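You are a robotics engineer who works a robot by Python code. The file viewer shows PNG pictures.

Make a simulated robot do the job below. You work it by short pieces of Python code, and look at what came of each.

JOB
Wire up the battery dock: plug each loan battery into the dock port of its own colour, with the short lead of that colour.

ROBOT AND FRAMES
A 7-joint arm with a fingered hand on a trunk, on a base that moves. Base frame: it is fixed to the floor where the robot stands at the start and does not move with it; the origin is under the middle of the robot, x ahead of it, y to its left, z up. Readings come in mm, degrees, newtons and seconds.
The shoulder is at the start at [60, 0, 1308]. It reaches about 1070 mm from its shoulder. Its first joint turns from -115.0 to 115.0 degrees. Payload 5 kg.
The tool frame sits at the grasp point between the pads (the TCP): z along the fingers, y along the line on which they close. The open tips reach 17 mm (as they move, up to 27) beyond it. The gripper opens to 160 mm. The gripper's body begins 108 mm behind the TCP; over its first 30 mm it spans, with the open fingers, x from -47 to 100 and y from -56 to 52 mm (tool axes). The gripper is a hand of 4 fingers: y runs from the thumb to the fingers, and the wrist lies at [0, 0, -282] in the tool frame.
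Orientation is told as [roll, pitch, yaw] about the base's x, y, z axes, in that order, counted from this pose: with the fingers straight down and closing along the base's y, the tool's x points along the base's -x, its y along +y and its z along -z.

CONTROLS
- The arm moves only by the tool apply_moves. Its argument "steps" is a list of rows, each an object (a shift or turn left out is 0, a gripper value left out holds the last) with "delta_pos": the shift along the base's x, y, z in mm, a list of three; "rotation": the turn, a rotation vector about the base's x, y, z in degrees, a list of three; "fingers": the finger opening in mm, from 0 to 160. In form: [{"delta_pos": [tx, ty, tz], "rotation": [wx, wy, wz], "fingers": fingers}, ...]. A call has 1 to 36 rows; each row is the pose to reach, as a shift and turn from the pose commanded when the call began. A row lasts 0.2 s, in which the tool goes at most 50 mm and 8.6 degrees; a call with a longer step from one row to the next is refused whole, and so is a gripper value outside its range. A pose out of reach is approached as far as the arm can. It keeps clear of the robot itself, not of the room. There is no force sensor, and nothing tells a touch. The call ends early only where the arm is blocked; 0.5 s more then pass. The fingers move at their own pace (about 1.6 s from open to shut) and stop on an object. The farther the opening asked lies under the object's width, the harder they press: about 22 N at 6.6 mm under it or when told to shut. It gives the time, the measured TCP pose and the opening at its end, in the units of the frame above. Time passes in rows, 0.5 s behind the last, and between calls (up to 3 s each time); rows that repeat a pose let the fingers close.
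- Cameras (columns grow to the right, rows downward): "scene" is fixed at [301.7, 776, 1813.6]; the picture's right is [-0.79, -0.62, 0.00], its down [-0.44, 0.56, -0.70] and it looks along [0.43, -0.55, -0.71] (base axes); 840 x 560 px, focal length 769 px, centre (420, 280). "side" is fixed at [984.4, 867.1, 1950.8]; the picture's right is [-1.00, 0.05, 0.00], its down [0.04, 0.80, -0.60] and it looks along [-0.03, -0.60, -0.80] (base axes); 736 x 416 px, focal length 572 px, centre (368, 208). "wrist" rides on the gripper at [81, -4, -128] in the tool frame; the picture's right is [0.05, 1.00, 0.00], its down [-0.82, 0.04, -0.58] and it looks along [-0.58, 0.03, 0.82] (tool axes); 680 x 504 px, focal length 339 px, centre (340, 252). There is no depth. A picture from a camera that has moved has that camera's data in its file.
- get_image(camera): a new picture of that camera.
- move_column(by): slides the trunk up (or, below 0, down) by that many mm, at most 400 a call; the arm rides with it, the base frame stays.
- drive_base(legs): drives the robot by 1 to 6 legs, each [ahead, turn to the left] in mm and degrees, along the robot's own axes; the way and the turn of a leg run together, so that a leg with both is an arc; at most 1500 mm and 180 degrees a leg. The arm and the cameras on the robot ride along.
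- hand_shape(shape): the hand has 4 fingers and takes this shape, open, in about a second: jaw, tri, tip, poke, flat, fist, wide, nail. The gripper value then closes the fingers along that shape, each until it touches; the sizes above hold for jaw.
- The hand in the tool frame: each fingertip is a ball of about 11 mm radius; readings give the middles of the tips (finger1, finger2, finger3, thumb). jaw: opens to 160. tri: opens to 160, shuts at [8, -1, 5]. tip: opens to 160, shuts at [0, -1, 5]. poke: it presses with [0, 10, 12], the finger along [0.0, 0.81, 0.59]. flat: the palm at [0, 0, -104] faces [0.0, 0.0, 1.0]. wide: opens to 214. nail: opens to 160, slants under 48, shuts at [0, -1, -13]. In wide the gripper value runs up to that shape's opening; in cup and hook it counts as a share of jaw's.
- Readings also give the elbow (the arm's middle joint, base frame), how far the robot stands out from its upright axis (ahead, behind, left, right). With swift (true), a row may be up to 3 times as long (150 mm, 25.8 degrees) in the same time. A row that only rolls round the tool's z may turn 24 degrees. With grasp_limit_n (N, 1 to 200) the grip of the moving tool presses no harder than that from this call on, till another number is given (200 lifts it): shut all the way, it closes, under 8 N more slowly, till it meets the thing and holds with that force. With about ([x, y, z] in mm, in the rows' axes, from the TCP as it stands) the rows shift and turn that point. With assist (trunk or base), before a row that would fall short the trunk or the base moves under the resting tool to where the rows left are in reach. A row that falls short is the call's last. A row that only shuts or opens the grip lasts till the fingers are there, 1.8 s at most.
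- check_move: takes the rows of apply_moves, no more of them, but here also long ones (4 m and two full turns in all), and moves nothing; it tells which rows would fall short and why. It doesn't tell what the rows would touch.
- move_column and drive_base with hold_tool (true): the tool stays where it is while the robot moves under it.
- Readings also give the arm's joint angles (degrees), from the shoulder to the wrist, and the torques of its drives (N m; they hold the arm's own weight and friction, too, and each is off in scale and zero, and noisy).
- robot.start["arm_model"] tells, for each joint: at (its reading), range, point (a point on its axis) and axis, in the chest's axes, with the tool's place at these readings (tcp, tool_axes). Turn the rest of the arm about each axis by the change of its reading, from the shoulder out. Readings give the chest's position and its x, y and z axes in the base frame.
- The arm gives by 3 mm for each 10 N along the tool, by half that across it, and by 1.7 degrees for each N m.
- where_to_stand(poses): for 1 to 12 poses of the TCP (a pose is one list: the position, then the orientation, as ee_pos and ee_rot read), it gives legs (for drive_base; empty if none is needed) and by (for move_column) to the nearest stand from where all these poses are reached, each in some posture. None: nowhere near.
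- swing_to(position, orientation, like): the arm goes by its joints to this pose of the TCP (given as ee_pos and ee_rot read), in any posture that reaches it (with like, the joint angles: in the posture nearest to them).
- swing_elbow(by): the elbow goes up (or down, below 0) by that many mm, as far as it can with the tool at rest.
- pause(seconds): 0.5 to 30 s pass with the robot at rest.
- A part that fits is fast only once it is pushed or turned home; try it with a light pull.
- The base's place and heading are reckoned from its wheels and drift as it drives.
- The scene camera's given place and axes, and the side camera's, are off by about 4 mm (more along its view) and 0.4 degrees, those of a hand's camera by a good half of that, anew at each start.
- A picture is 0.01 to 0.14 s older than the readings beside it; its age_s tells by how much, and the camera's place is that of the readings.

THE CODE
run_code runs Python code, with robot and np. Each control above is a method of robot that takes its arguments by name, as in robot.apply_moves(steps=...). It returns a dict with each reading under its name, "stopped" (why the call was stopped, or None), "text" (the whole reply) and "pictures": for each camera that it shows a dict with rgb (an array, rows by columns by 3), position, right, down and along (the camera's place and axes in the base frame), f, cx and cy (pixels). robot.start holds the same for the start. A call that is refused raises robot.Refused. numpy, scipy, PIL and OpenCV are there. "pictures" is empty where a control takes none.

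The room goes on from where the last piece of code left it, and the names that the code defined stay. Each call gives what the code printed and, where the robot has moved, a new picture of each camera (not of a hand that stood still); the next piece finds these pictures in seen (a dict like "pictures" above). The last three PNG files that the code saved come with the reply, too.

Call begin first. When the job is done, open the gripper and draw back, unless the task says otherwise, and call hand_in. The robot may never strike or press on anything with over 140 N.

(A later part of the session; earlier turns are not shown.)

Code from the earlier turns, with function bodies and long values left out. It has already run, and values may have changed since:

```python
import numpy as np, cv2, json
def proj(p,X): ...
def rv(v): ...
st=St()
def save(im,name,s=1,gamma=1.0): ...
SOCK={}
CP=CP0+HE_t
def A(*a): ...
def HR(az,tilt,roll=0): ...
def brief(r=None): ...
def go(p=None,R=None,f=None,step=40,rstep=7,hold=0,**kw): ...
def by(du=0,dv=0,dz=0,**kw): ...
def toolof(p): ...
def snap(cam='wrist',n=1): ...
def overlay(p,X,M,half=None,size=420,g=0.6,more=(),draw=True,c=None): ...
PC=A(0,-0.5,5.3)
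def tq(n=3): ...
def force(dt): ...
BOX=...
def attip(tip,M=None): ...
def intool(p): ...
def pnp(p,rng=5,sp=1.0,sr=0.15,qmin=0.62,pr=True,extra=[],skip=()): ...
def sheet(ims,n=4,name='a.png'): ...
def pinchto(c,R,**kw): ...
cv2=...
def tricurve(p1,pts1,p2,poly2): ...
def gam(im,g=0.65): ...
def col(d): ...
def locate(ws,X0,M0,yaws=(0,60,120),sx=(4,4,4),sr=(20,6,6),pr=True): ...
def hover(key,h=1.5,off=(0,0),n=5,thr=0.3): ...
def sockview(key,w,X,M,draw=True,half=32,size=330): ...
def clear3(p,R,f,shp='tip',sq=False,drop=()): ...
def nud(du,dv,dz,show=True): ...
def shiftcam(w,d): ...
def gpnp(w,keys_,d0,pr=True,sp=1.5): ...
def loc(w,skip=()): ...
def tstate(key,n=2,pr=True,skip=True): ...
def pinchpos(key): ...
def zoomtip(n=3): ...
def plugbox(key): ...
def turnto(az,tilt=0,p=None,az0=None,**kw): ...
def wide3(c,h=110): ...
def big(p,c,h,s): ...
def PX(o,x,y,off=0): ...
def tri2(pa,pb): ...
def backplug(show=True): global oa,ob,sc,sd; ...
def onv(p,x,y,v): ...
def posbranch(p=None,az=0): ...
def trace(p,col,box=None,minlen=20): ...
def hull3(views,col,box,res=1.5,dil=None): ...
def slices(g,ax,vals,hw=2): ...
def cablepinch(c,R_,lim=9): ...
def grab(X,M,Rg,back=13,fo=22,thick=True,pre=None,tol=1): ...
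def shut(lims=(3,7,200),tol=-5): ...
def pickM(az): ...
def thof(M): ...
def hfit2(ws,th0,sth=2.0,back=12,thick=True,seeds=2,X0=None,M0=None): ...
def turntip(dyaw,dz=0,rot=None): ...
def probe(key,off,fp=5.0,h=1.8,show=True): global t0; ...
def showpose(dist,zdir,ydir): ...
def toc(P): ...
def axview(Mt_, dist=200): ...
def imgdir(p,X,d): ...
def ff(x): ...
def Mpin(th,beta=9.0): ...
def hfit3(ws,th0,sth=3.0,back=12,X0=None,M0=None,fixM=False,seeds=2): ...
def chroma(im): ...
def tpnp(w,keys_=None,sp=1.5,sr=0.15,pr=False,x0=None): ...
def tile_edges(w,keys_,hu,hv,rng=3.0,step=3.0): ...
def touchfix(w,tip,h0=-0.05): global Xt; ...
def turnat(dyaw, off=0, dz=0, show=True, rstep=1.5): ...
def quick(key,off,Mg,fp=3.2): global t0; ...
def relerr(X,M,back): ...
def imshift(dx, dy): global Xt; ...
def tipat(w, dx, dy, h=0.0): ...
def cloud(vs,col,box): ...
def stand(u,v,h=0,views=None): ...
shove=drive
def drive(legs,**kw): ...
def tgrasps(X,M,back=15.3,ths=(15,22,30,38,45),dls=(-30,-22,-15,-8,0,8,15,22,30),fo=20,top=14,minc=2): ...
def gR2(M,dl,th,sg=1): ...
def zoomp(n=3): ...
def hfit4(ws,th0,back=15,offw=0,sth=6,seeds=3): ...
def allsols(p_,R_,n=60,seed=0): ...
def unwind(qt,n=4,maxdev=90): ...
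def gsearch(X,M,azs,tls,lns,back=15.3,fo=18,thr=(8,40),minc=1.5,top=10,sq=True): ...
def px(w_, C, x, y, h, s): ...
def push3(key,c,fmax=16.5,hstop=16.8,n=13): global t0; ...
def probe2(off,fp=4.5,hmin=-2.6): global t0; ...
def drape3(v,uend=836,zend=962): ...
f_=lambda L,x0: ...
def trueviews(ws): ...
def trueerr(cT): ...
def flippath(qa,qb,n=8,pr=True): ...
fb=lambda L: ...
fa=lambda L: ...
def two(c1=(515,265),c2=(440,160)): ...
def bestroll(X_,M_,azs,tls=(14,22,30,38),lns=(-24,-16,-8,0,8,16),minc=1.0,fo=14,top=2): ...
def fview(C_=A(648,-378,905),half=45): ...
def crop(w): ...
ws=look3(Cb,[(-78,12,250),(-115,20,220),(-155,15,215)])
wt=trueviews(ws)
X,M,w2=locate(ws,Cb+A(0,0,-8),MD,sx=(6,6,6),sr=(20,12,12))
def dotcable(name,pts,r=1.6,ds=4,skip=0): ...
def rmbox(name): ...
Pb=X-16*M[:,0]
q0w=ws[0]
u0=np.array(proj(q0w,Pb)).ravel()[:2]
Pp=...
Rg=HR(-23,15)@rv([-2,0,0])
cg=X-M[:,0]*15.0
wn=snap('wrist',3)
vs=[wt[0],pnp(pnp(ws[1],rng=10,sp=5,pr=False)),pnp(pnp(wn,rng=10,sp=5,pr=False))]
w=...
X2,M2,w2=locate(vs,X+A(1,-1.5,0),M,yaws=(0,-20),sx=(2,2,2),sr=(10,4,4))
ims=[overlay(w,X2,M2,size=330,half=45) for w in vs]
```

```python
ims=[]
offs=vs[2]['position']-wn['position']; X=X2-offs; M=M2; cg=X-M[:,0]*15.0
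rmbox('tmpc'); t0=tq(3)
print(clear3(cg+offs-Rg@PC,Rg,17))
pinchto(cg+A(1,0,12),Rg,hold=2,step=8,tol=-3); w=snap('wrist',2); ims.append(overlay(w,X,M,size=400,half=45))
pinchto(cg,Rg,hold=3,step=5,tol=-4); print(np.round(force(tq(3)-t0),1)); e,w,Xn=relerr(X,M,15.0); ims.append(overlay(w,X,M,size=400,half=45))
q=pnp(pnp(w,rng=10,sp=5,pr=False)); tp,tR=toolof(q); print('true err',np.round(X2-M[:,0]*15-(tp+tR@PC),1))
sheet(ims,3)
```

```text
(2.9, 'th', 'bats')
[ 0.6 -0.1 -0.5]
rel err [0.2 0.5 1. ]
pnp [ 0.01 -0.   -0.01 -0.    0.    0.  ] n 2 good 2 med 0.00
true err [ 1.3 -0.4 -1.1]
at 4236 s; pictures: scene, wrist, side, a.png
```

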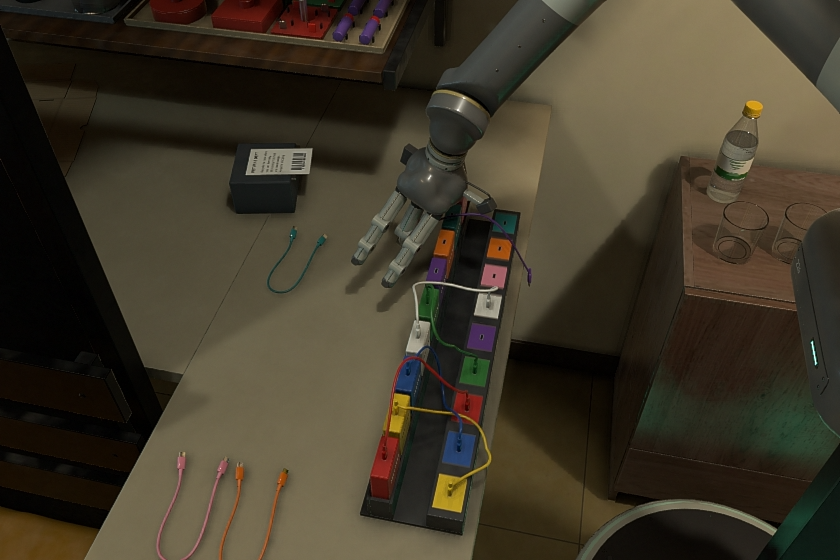

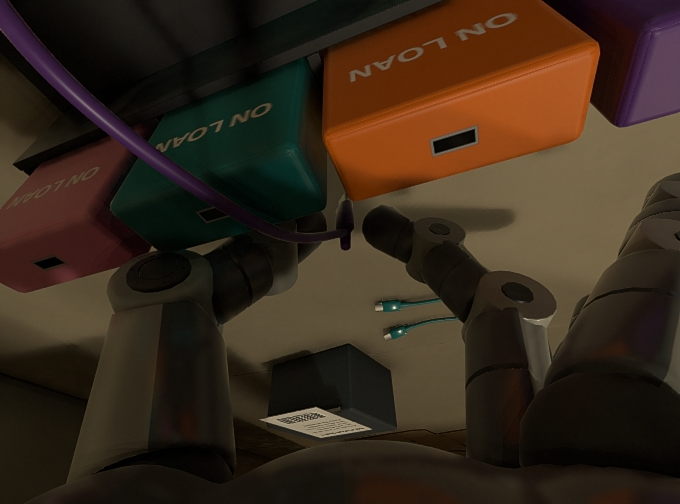

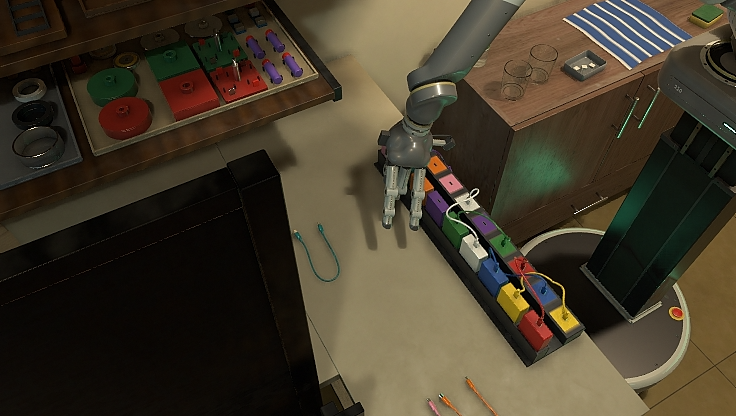

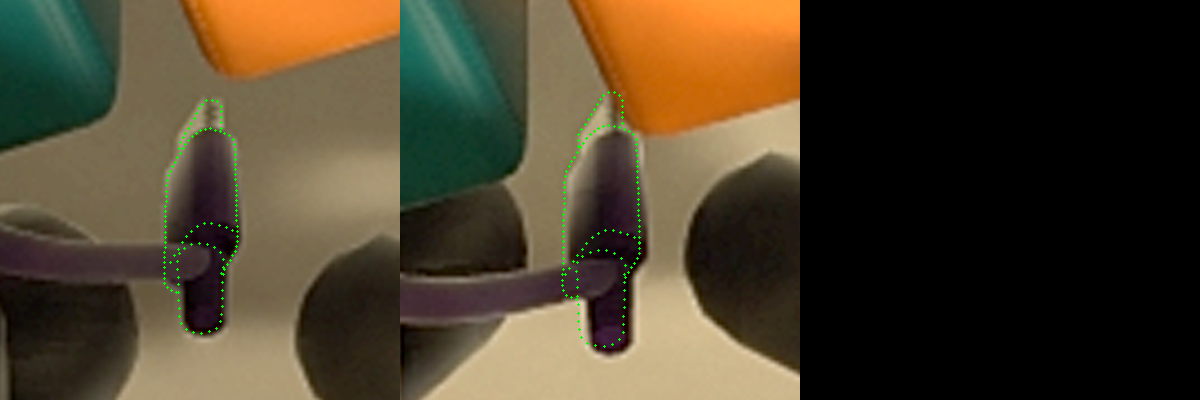

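```python
ims=[]
by(0.8,0,-0.2,hold=2,tol=-4)
go(f=9,hold=3,tol=-5,grasp_limit_n=3); ims.append(crop(snap('wrist',2)))
go(f=0,hold=5,tol=-5,grasp_limit_n=3); print('gap',st.r['finger_gap']); ims.append(crop(snap('wrist',2)))
go(f=0,hold=2,tol=-5,grasp_limit_n=7); print('gap',st.r['finger_gap']); ims.append(crop(snap('wrist',2)))
sheet(ims,3)
```

```text
gap 1.5
gap 1.3
at 4242 s; pictures: scene, wrist, side, a.png
```

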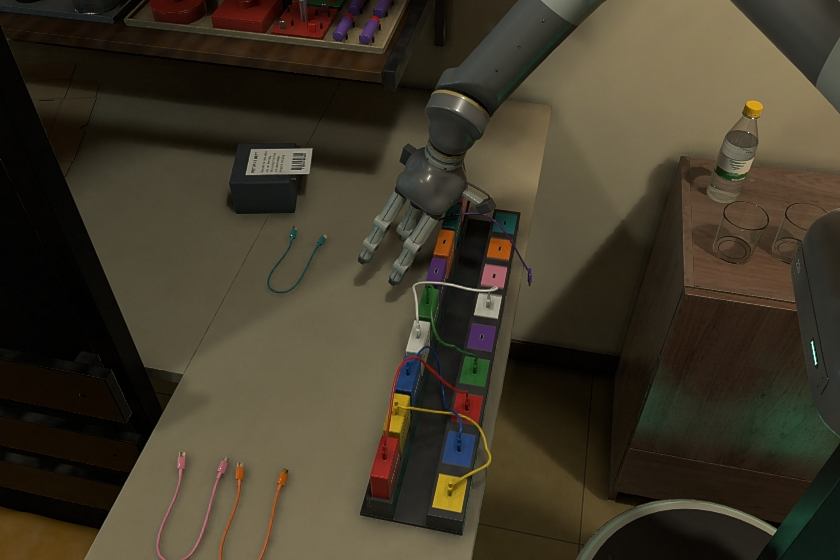

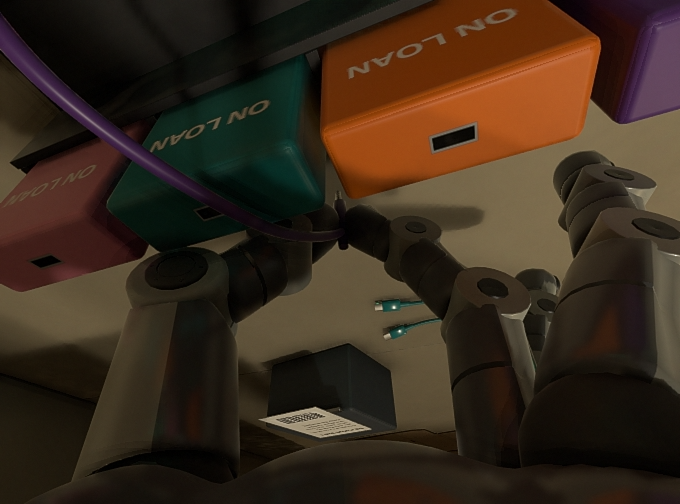

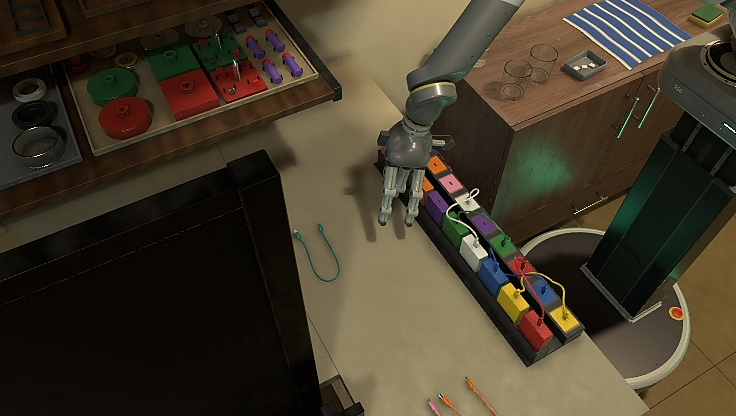

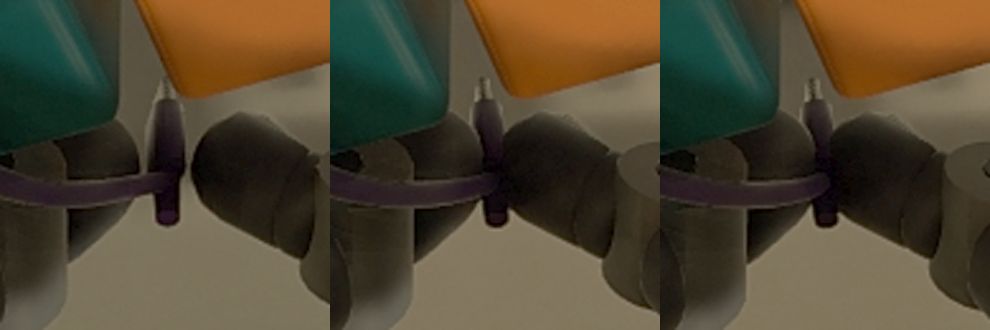

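```python
ims=[]
go(f=13,hold=4,tol=-5); w=snap('wrist',2); ims.append(crop(w))
r=Rg@(PC-CP); r/=np.linalg.norm(r); print(r)
by(*(2.6*r),hold=3,tol=-5); ims.append(crop(snap('wrist',2)))
go(f=0,hold=5,tol=-5,grasp_limit_n=3); print('gap',st.r['finger_gap']); ims.append(crop(snap('wrist',2)))
go(f=0,hold=2,tol=-5,grasp_limit_n=7); print('gap',st.r['finger_gap']); ims.append(crop(snap('wrist',2)))
sheet(ims,4)
```

```text
[ 0.69 -0.22 -0.69]
gap 0.1
gap 0.1
at 4247 s; pictures: scene, wrist, side, a.png
```

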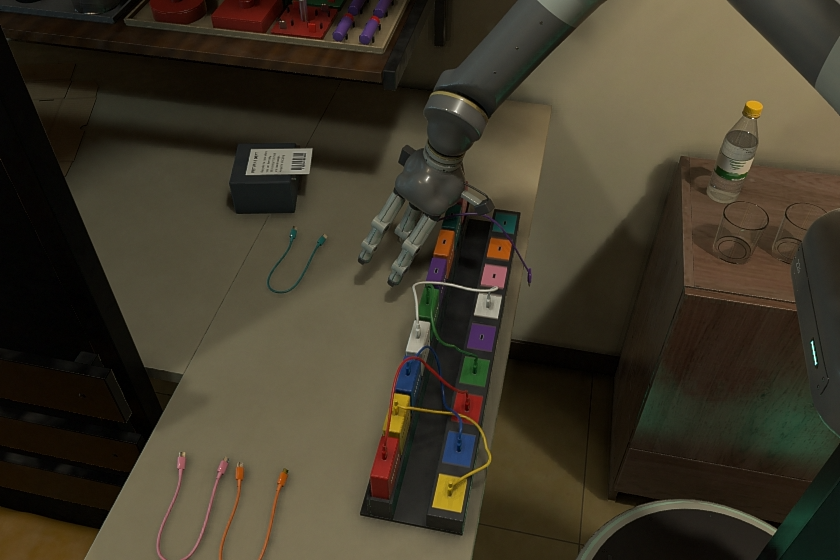

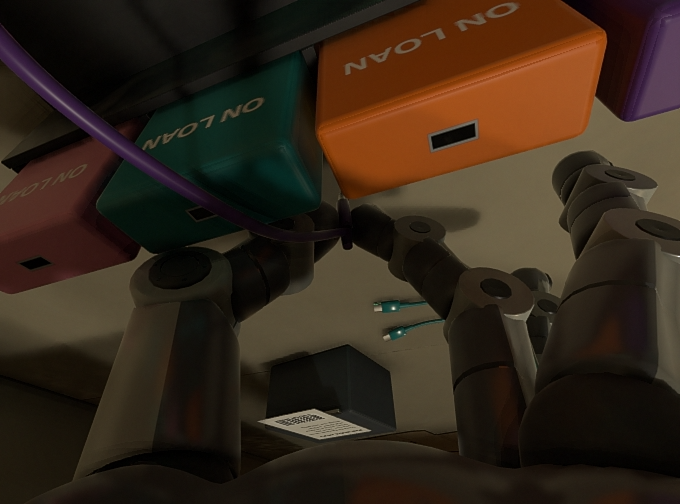

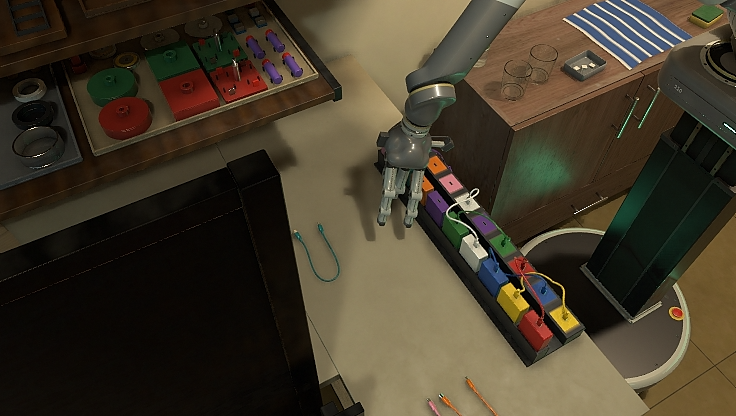

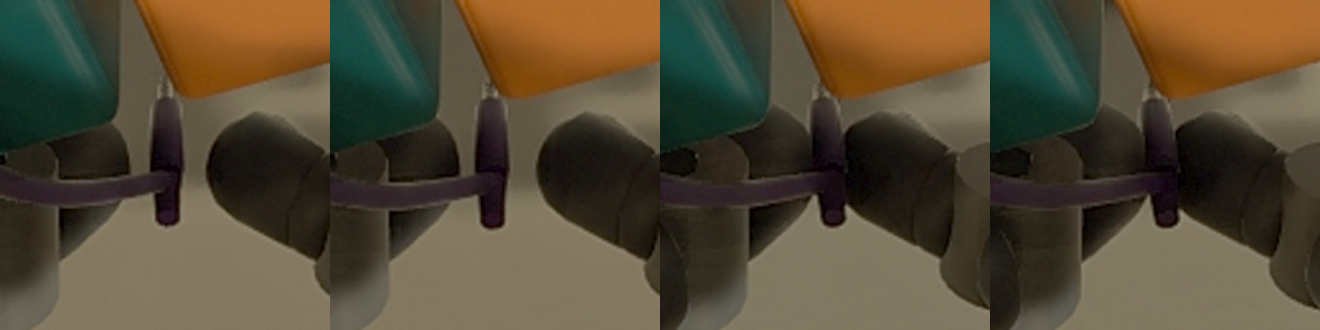

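```python
w=snap('wrist',4); print(w['tips'], st.r['finger_gap'])
im=cv2.resize(w['rgb'][180:270,300:390],(720,720),interpolation=cv2.INTER_CUBIC); im=(255*np.clip(im/110.,0,1)**0.6).astype(np.uint8); save(im,'a.png')
Xa,Ma=hfit4([w],15,back=15)
```

```text
[[ 30.8  97.4   3.7]
 [  0.5  11.2   6.8]
 [-29.1  97.1   3.1]
 [  0.4 -13.8   3.9]] 0.1
  0.433 th 17.1 side -4.4 roll -2.3 pinch in plug [-14.2  -0.4   0.2] tip [ 6.4 -1.7 25.7]
  0.433 th 17.1 side -4.2 roll -2.6 pinch in plug [-14.3  -0.5   0.2] tip [ 6.3 -1.6 25.8]
  0.433 th 17.2 side -4.2 roll -2.4 pinch in plug [-14.5  -0.8   0.2] tip [ 6.2 -1.7 26.2]
at 4247 s; pictures: a.png
```

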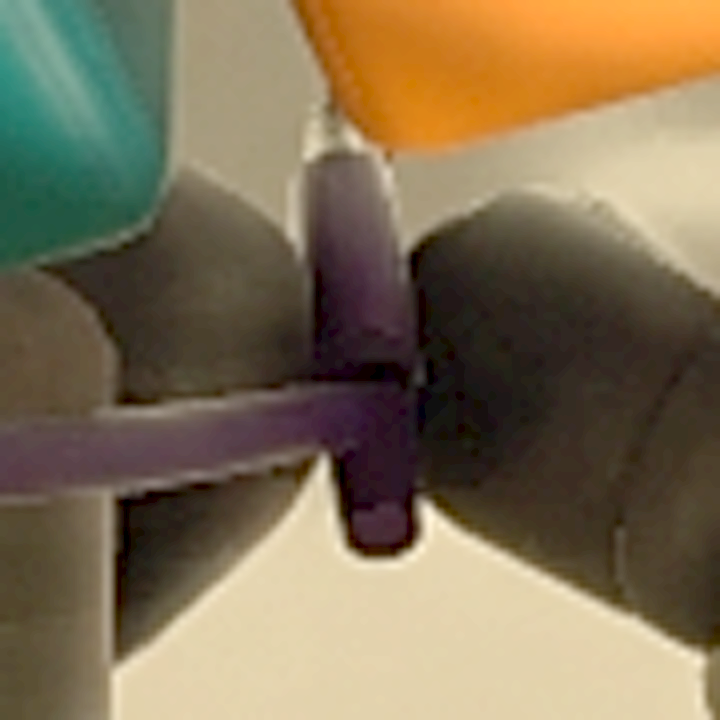

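```python
ims=[]
def zc(w): 
    im=cv2.resize(w['rgb'][180:270,300:390],(400,400),interpolation=cv2.INTER_CUBIC); return (255*np.clip(im/130.,0,1)**0.6).astype(np.uint8)
def tipgap(): t=snap('wrist',1)['tips']; return round(float(np.linalg.norm(t[1]-t[3])),1)
go(f=13,hold=4,tol=-5)
w=snap('wrist',3); q=pnp(pnp(w,rng=10,sp=5,pr=False),pr=False); tp,tR=toolof(q); print('true err',np.round(X2-M[:,0]*15-(tp+tR@PC),1))
by(*(-1.6*r),hold=3,tol=-5); w=snap('wrist',3); ims.append(zc(w)); q=pnp(pnp(w,rng=10,sp=5,pr=False),pr=False); tp,tR=toolof(q); print('true err',np.round(X2-M[:,0]*15-(tp+tR@PC),1))
go(f=4,hold=5,tol=-5,grasp_limit_n=3); print('gap',st.r['finger_gap'],tipgap()); ims.append(zc(snap('wrist',2)))
go(f=0,hold=3,tol=-5,grasp_limit_n=7); print('gap',st.r['finger_gap'],tipgap()); ims.append(zc(snap('wrist',2)))
sheet(ims,3)
```

```text
true err [-1.6 -0.9  1.3]
true err [-0.7 -0.7  0.2]
gap 8.5 27.9
gap 8.3 25.7
at 4253 s; pictures: scene, wrist, side, a.png
```

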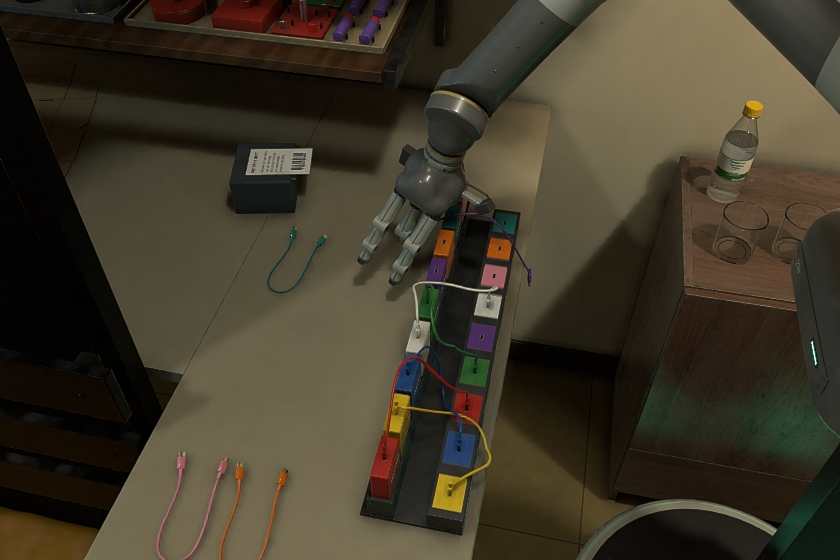

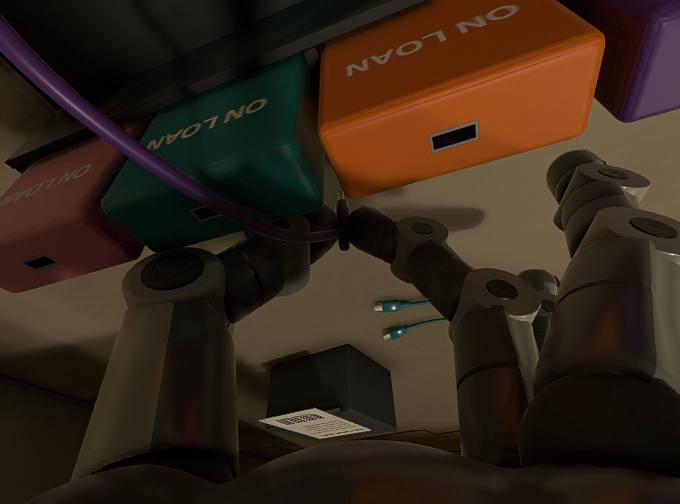

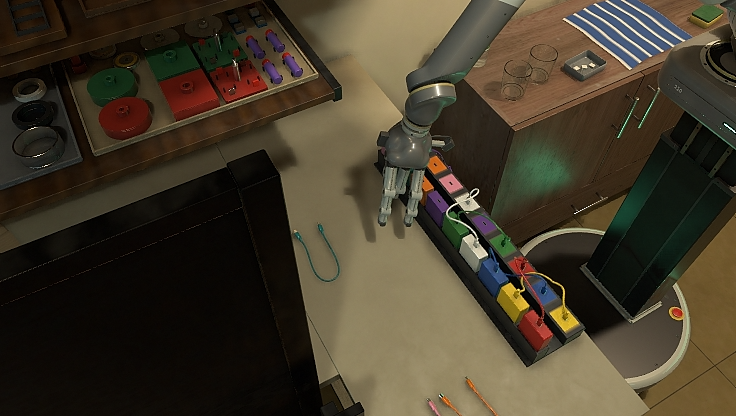

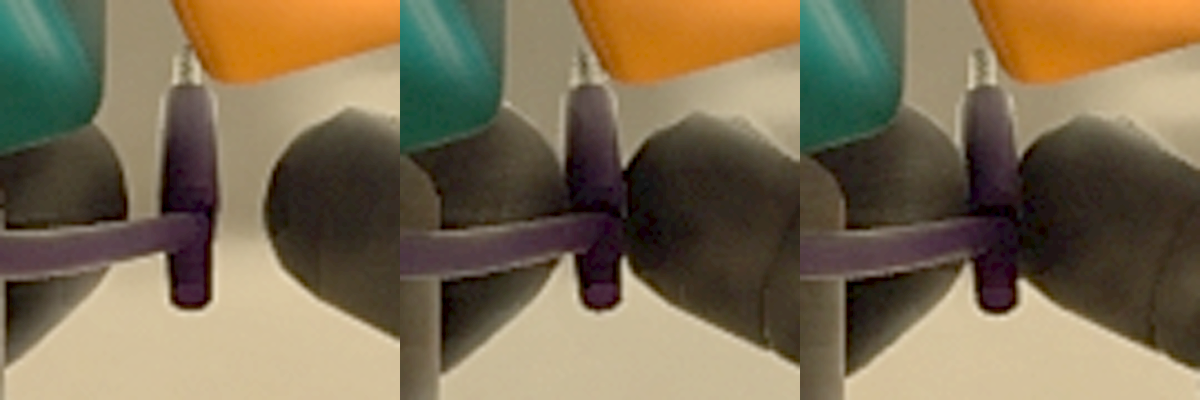

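```python
ims=[]; ws=[]
by(4,0,25,step=6,tol=-5,hold=1); print(st.r['finger_gap'],tipgap()); ims.append(zc(snap('wrist',2)))
go(f=0,hold=3,tol=-5,grasp_limit_n=200); print(st.r['finger_gap'],tipgap()); w=snap('wrist',3); ims.append(zc(w)); ws.append(w)
go(A(815,-365,1040),HR(-15,10),step=10,hold=2); print(st.r['finger_gap'],tipgap()); w=snap('wrist',3); ims.append(zc(w)); ws.append(w)
sheet(ims,3); print(w['tips'])
```

```text
8.3 25.7
5.7 22.6
5.9 22.6
[[ 29.8  93.7   4.6]
 [ -0.1   9.6   4.2]
 [-29.9  95.    4.7]
 [  0.6 -13.    3.3]]
at 4258 s; pictures: scene, wrist, side, a.png
```

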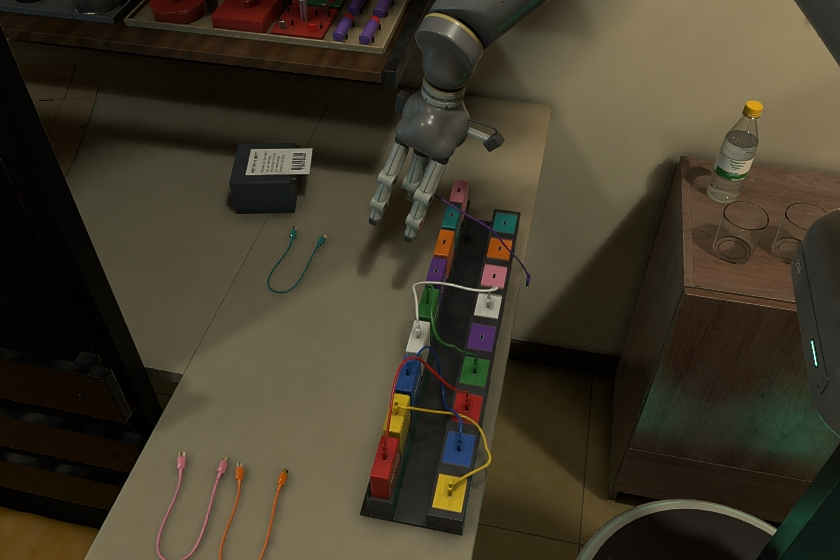

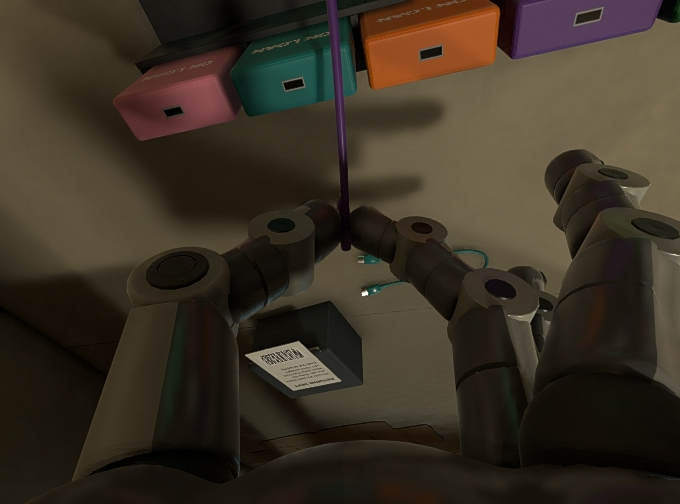

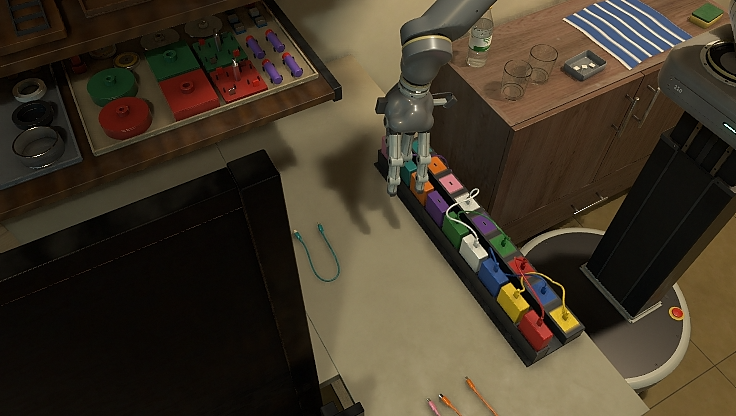

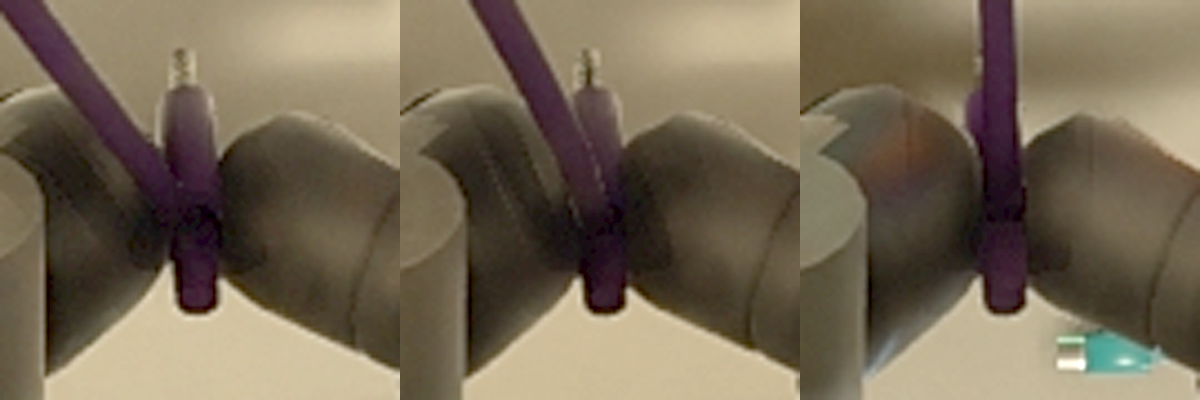

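```python
ims=[]
Xt,Mt=hfit4([ws[0]],16,back=15); ims.append(overlay(intool(ws[0]),Xt,Mt,size=400,half=35))
go(A(740,-375,1130),HR(0,0),step=12); go(A(650,-375,1190),HR(0,0),step=15); go(A(590,-370,1170),HR(0,0),step=15,hold=4)
w=snap('wrist',3); ims.append(overlay(intool(w),Xt,Mt,size=400,half=35)); sheet(ims,3); brief()
```

```text
0.373 th 19.5 side -6.4 roll -3.8 pinch in plug [-14.7  -0.9   0.2] tip [ 6.7 -3.  25.2]
  0.373 th 19.5 side -6.3 roll -3.8 pinch in plug [-14.7  -0.9   0.3] tip [ 6.7 -2.9 25.3]
  0.373 th 18.8 side -6.4 roll -3.6 pinch in plug [-14.4  -0.5   0.2] tip [ 6.7 -2.9 24.9]
t 4264.8 at [ 592.1 -370.9 1171. ] err [ 2.1 -0.9  1. ] rerr [-0.   0.  -0.1] gap 5.9 q [  68   22   34  117  -31   53 -128] elb [ 313. -234. 1702.]
at 4266 s; pictures: scene, wrist, side, a.png
```

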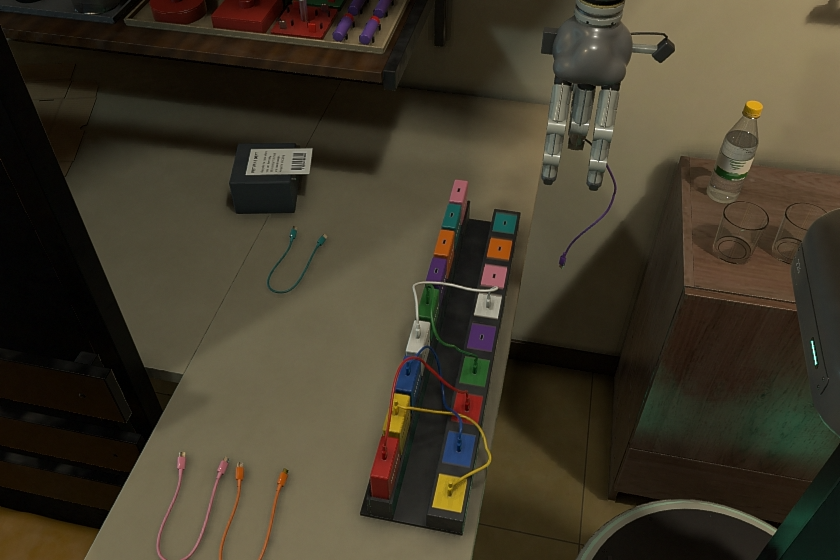

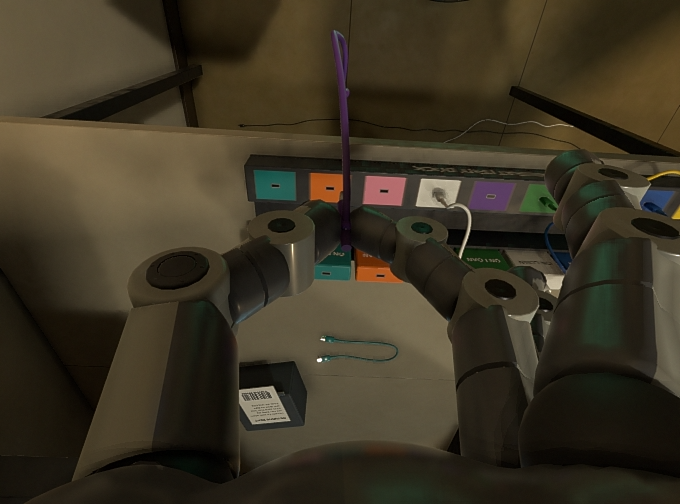

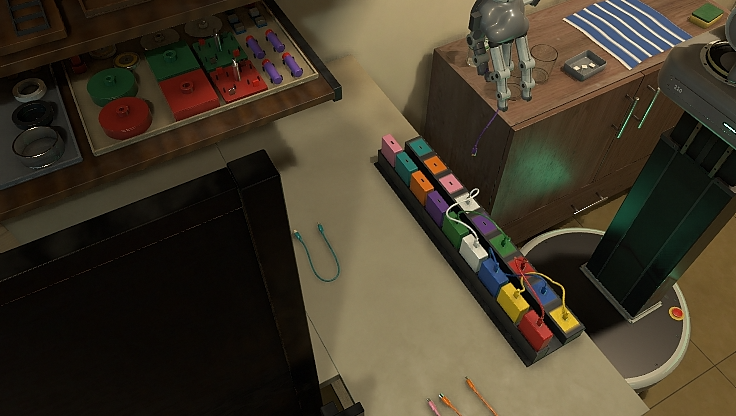

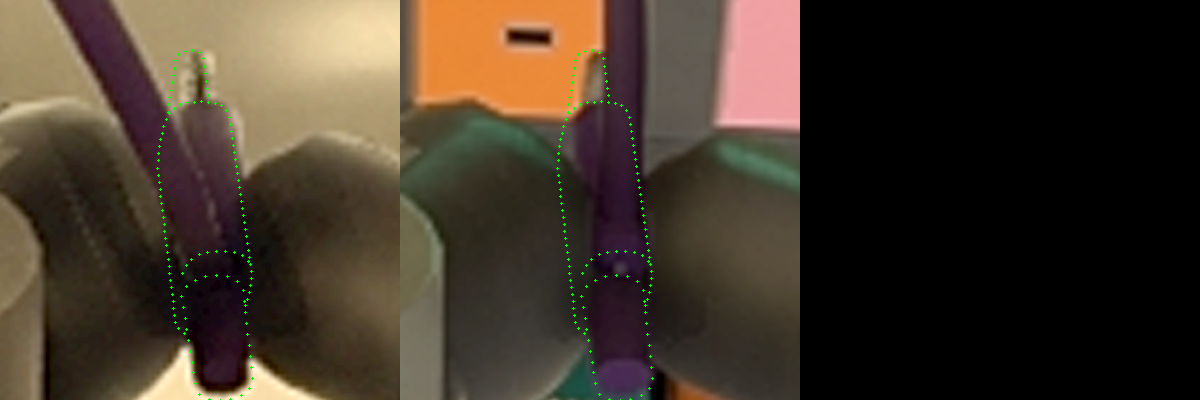

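```python
key='Ppurple'; sk=SOCK[key]; LOC=None
Xt,Mt=Xa.copy(),Ma.copy()
go(A(570,-200,1080),HR(0,0),step=25); turnto(-270,10,p=A(580,-185,1040)); brief()
MP=pickM(90); ML=rv([0,-3,0])@MP
for h in (0,-5):
    p_,R_=attip(sk+A(0,0,h),ML); print(clear3(p_,R_,0,sq=True))
p_,R_=attip(sk+A(0,0,40),ML); print(p_,clear3(p_,R_,0,sq=True))
go(A(590,-183,1000),R_,step=20); go(A(640,-178,990),R_,step=12,hold=2); w=snap('wrist',3); ims=[overlay(intool(w),Xt,Mt,size=400,half=35)]
for uu in (660,675,686): print(uu,clear3(A(uu,-180,985),R_,0,sq=True))
sheet(ims,3)
```

```text
every row is in reach
every row is in reach
every row is in reach
t 4280.5 at [ 581.2 -186.  1040.6] err [ 1.2 -1.   0.6] rerr [ 0.3 -0.  -0.1] gap 5.8 q [ -1  32 -27 132  38  37 104] elb [ 465.  -95. 1666.] 
(4.1, 'thnail', 'bar')
(-0.9, 'thnail', 'bar')
[ 686.97 -182.98  983.89] (6.6, 'th', 'archG2')
660 (29.7, 'th', 'archW4')
675 (16.1, 'th', 'archG2')
686 (6.0, 'th', 'archG2')
at 4285 s; pictures: scene, wrist, side, a.png
```

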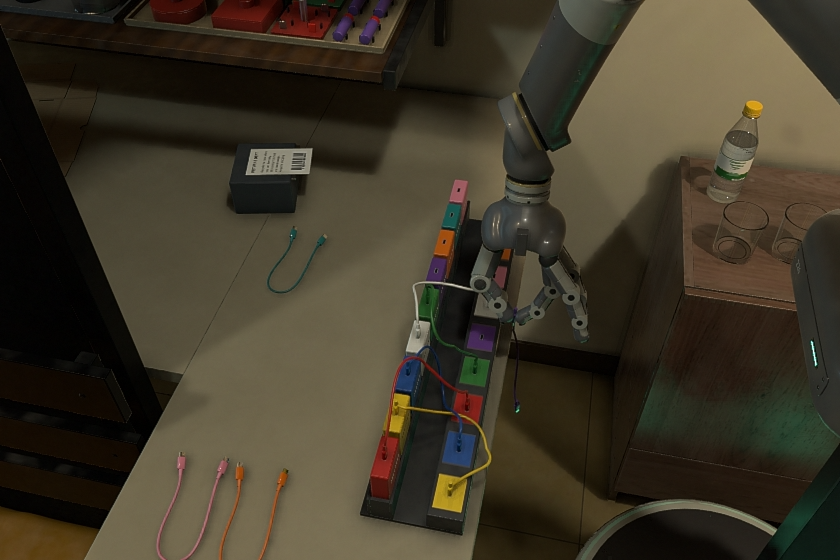

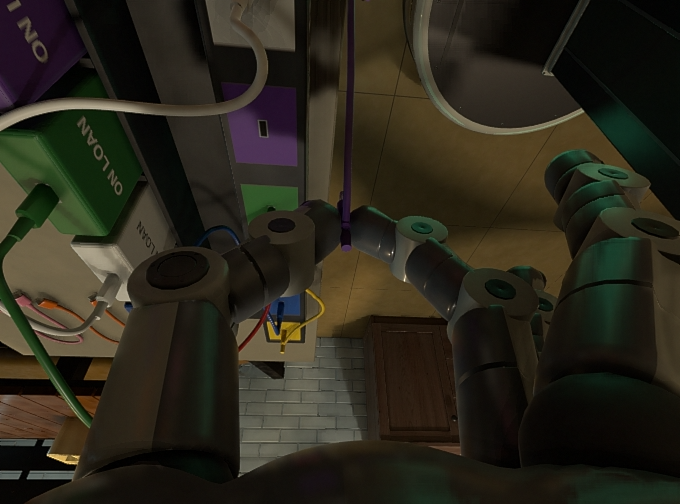

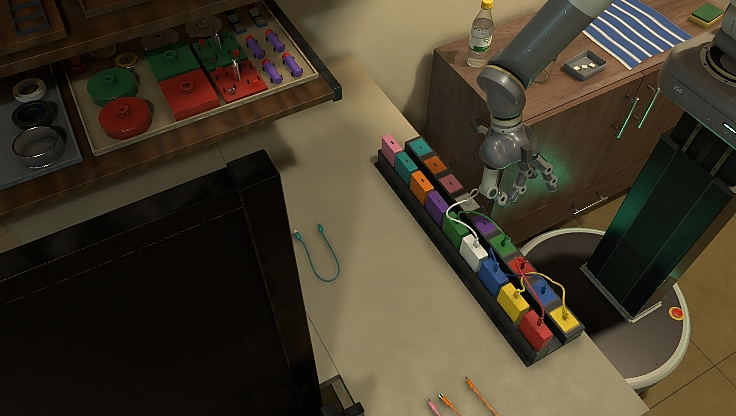

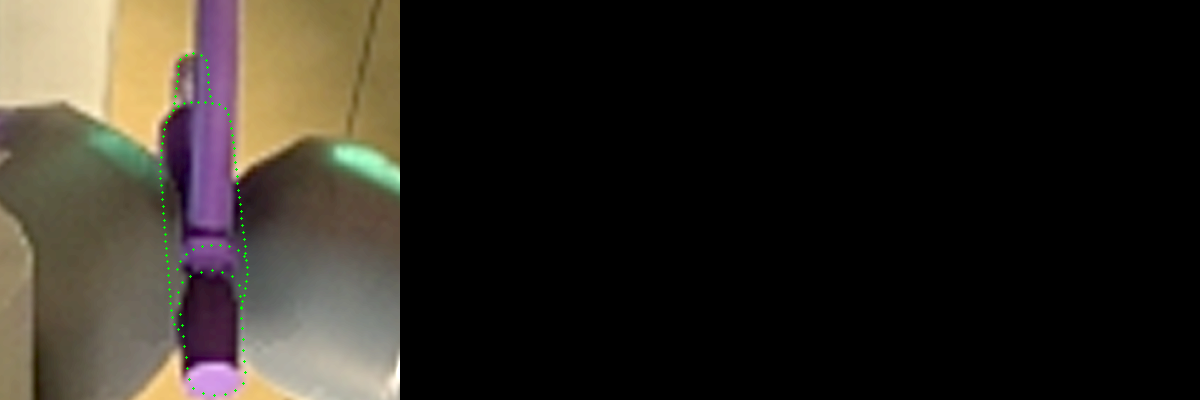

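```python
ims=[]; ws=[]
for tp_ in (A(660,-181,948),A(684,-181,936)):
    p_,R_=attip(tp_,ML); go(p_,R_,step=8,hold=3,tol=0); w=snap('wrist',3); ws.append(w); ims.append(overlay(intool(w),Xt,Mt,size=400,half=35))
w1=tpnp(w,sp=3,pr=True); w1=tpnp(w,sp=3,x0=w1['dx'][:3],pr=True); d0=w1['dx'][:3]
def LOC(w,skip): return tpnp(w,x0=d0,sp=3)
Xn,Mn=hfit4([w],17,back=15); ims.append(overlay(intool(w),Xn,Mn,size=400,half=35))
sheet(ims,3)
```

```text
tpnp [ 3.72 -0.3   0.03 -0.11 -0.03  0.01] 143 rms 0.13
tpnp [ 3.78 -0.29  0.15 -0.13 -0.02  0.02] 146 rms 0.14
  0.401 th 20.0 side -5.0 roll -4.0 pinch in plug [-14.7  -1.4  -0.1] tip [ 6.5 -2.  25.4]
  0.401 th 20.0 side -5.1 roll -4.1 pinch in plug [-14.8  -1.4  -0.2] tip [ 6.5 -2.1 25.5]
  0.401 th 20.1 side -5.0 roll -4.0 pinch in plug [-14.6  -1.3  -0.2] tip [ 6.6 -2.  25.3]
at 4291 s; pictures: scene, wrist, side, a.png
```

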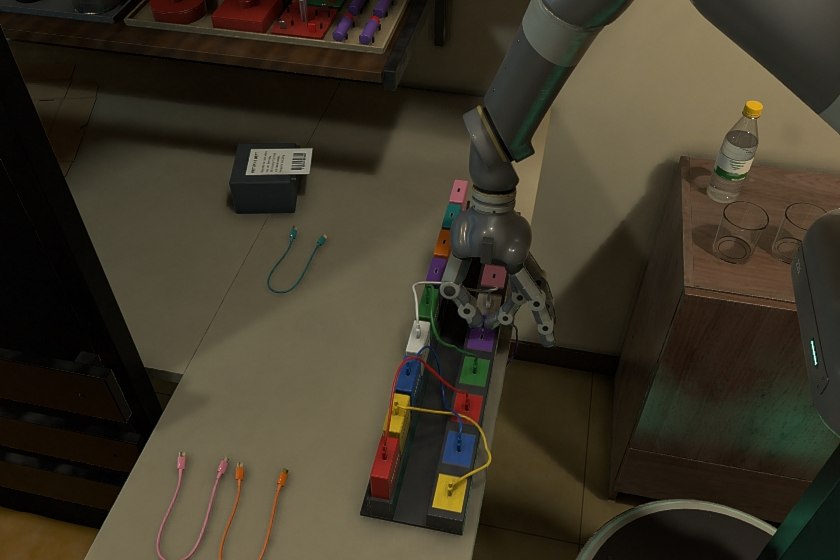

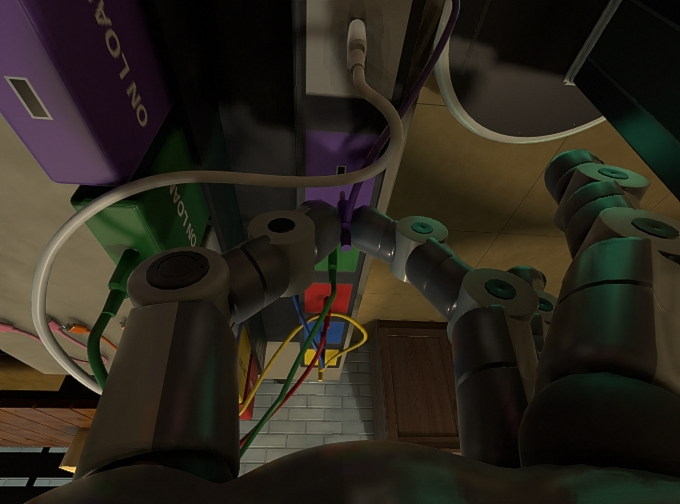

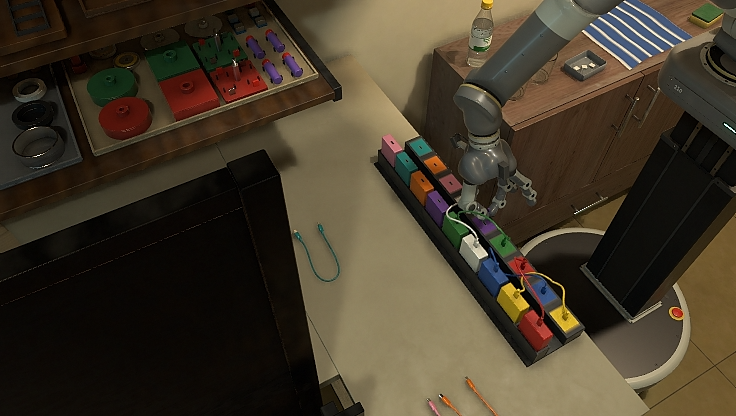

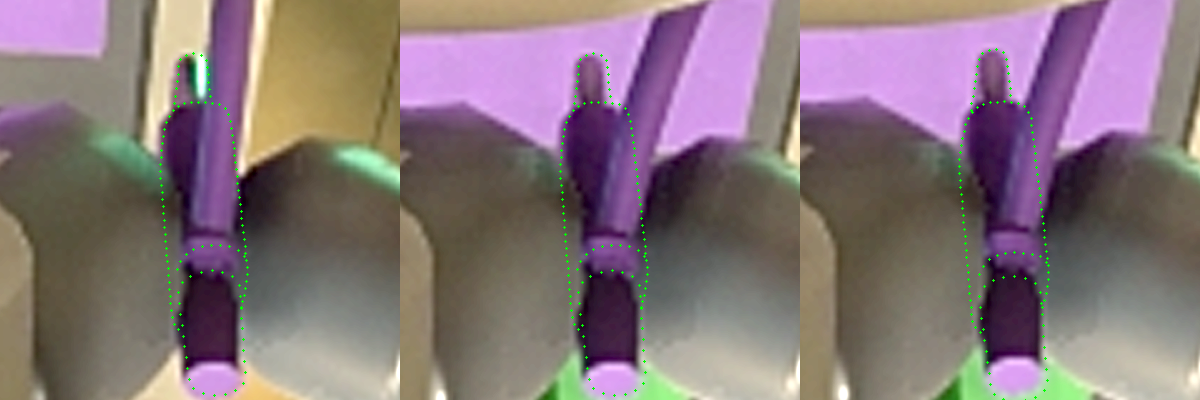

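```python
ims=[]
Xt=Xa+A(0,-0.3,0); Mt=rv([0.6,0,0])@Ma
SV={k:BOX.pop(k) for k in list(BOX) if k.startswith('archW')}
MP=pickM(90); ML=rv([0,-2,0])@MP
p_,R_=attip(sk+A(0,0,7)-d0,ML); go(p_,R_,step=6,hold=3,tol=0)
w,X_,M_,tip=hover(key,h=3.2,n=4); ims.append(sockview(key,w,X_,M_,True))
t0=tq(3)
for i in range(9):
    lat=np.clip(-tip[:2]*0.4,-0.3,0.3)
    F,tip=nud(round(lat[0],2),round(lat[1],2),-0.9)
    if F[2]>2.2 or tip[2]<-2.5: break
sheet(ims,4)
```

```text
tip [-0.59 -1.03  7.04]  lean [-2.3 -0. ] yaw -0.0 pinch h 28.5 n 128
  tip [0.34 0.19 2.83]  lean [-2.3  0.2] yaw 0.0 pinch h 24.3 n 133
  tip [-0.13  0.5   3.91]  lean [-2.2  0. ] yaw -0.0 pinch h 25.3 n 128
  tip [-1.06 -0.18  3.41]  lean [-2.3  0. ] yaw -0.0 pinch h 24.8 n 127
cmd 0.3 0.07 -0.9 F [-0.1  0.  -0.3]  tip [ 0.95 -1.01  2.33]  lean [-2.3  0.1] yaw 0.0 pinch h 23.8 n 132
cmd -0.3 0.3 -0.9 F [-0.5 -0.3 -0.3]  tip [0.57 0.19 0.94]  lean [-2.2  0.1] yaw 0.0 pinch h 22.4 n 137
cmd -0.23 -0.08 -0.9 F [-0.6 -0.1  1.1]  tip [0.55 0.03 0.32]  lean [-2.3  0.1] yaw 0.0 pinch h 21.8 n 135
cmd -0.22 -0.01 -0.9 F [-0.3  0.1  1.9]  tip [ 0.47 -0.06 -0.22]  lean [-2.3  0.1] yaw 0.0 pinch h 21.2 n 134
cmd -0.19 0.02 -0.9 F [1.5 0.3 1.9]  tip [-0.2  -0.18 -0.67]  lean [-2.3  0.1] yaw -0.0 pinch h 20.8 n 134
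cmd 0.08 0.07 -0.9 F [0.7 0.2 2.8]  tip [ 0.16 -0.39 -1.28]  lean [-2.3  0.1] yaw 0.0 pinch h 20.2 n 135
at 4309 s; pictures: scene, wrist, side, a.png
```

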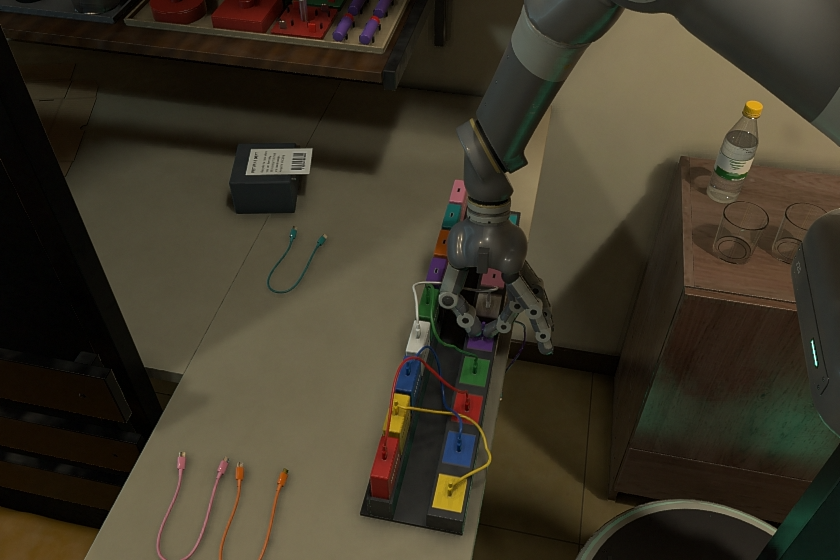

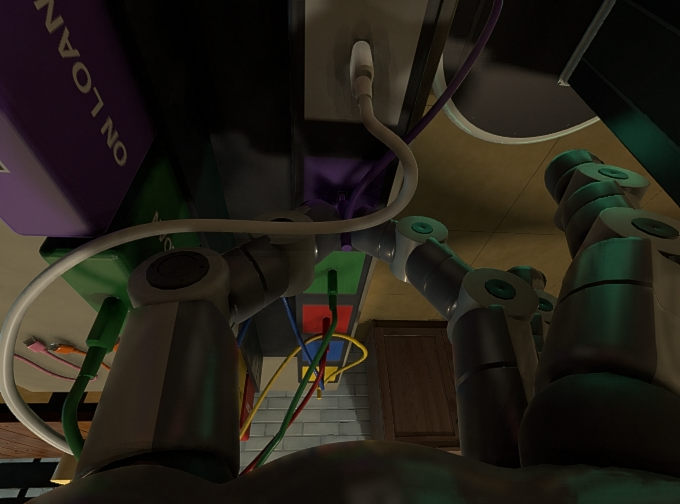

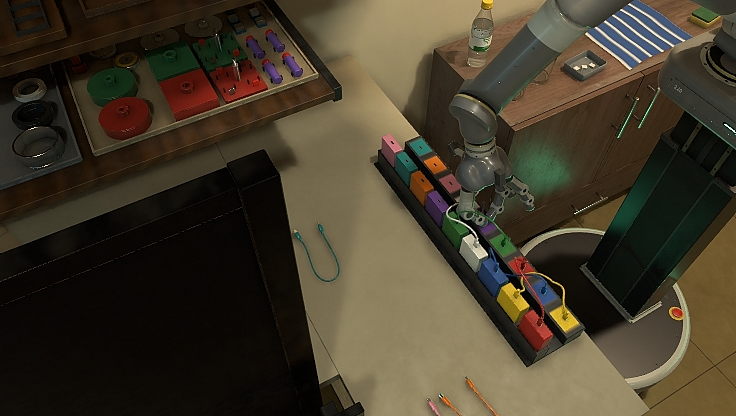

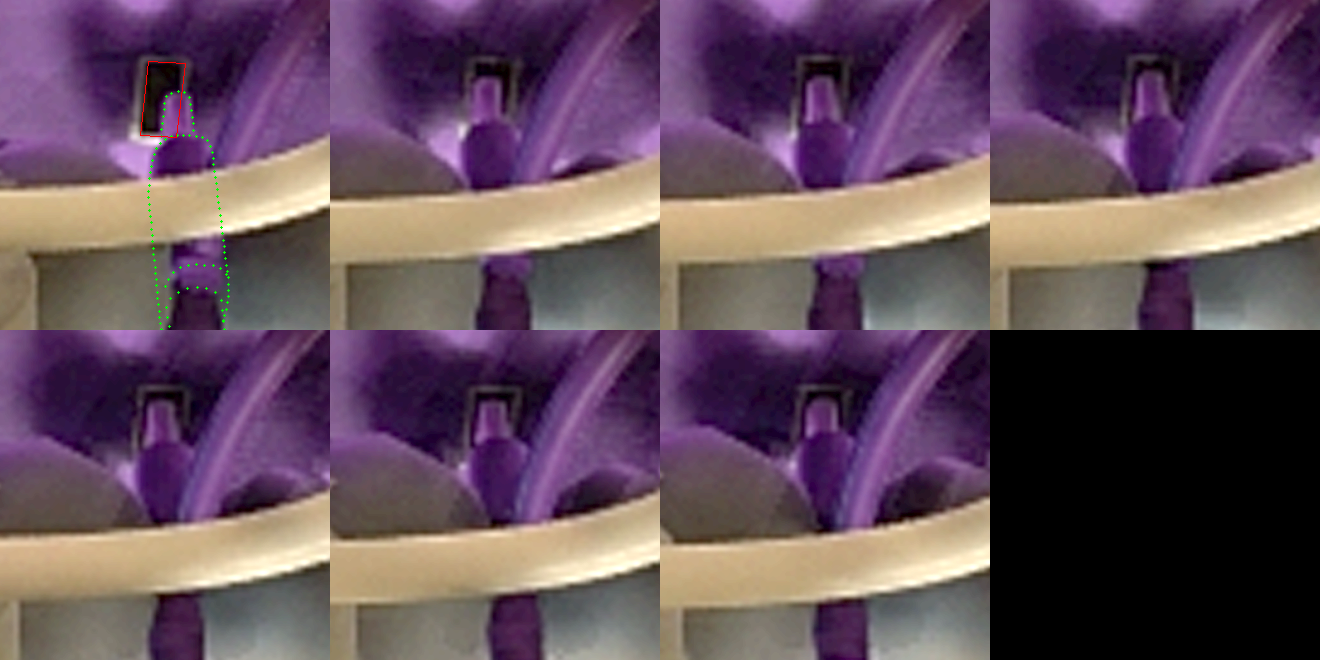

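```python
ims=[]
tip=shove(tip,n=9,fmax=13,hmin=-5.4,tgt=(0.1,-0.2)); sheet(ims,4)
```

```text
cmd -0.02 0.08 -1.0 F [0.6 0.  3.3]  tip [ 0.16 -0.56 -1.14]  lean [-2.3  0.1] yaw -0.0 pinch h 20.3 n 135
cmd -0.03 0.14 -1.0 F [0.1 0.3 5.3]  tip [ 0.24 -0.42 -1.89]  lean [-2.3  0.1] yaw -0.0 pinch h 19.5 n 134
cmd -0.06 0.09 -1.0 F [0.3 0.  6.4]  tip [ 0.25  0.02 -2.39]  lean [-2.3  0.1] yaw -0.0 pinch h 19.0 n 134
cmd -0.06 -0.09 -1.0 F [-0.2  0.2  8.2]  tip [ 0.44 -0.34 -3.36]  lean [-2.3  0.1] yaw -0.0 pinch h 18.1 n 134
cmd -0.14 0.06 -1.0 F [-0.3  0.7 10. ]  tip [ 0.57 -0.49 -3.62]  lean [-2.3  0.1] yaw -0.0 pinch h 17.8 n 137
cmd -0.19 0.12 -1.0 F [ 1.4  0.2 12.5]  tip [ 0.43 -0.6  -3.6 ]  lean [-2.6  0.2] yaw 0.0 pinch h 17.8 n 139
cmd -0.13 0.16 -1.0 F [-0.1 -0.  14.9]  tip [ 0.74 -0.47 -3.91]  lean [-2.6  0.1] yaw -0.0 pinch h 17.5 n 138
at 4321 s; pictures: scene, wrist, side, a.png
```

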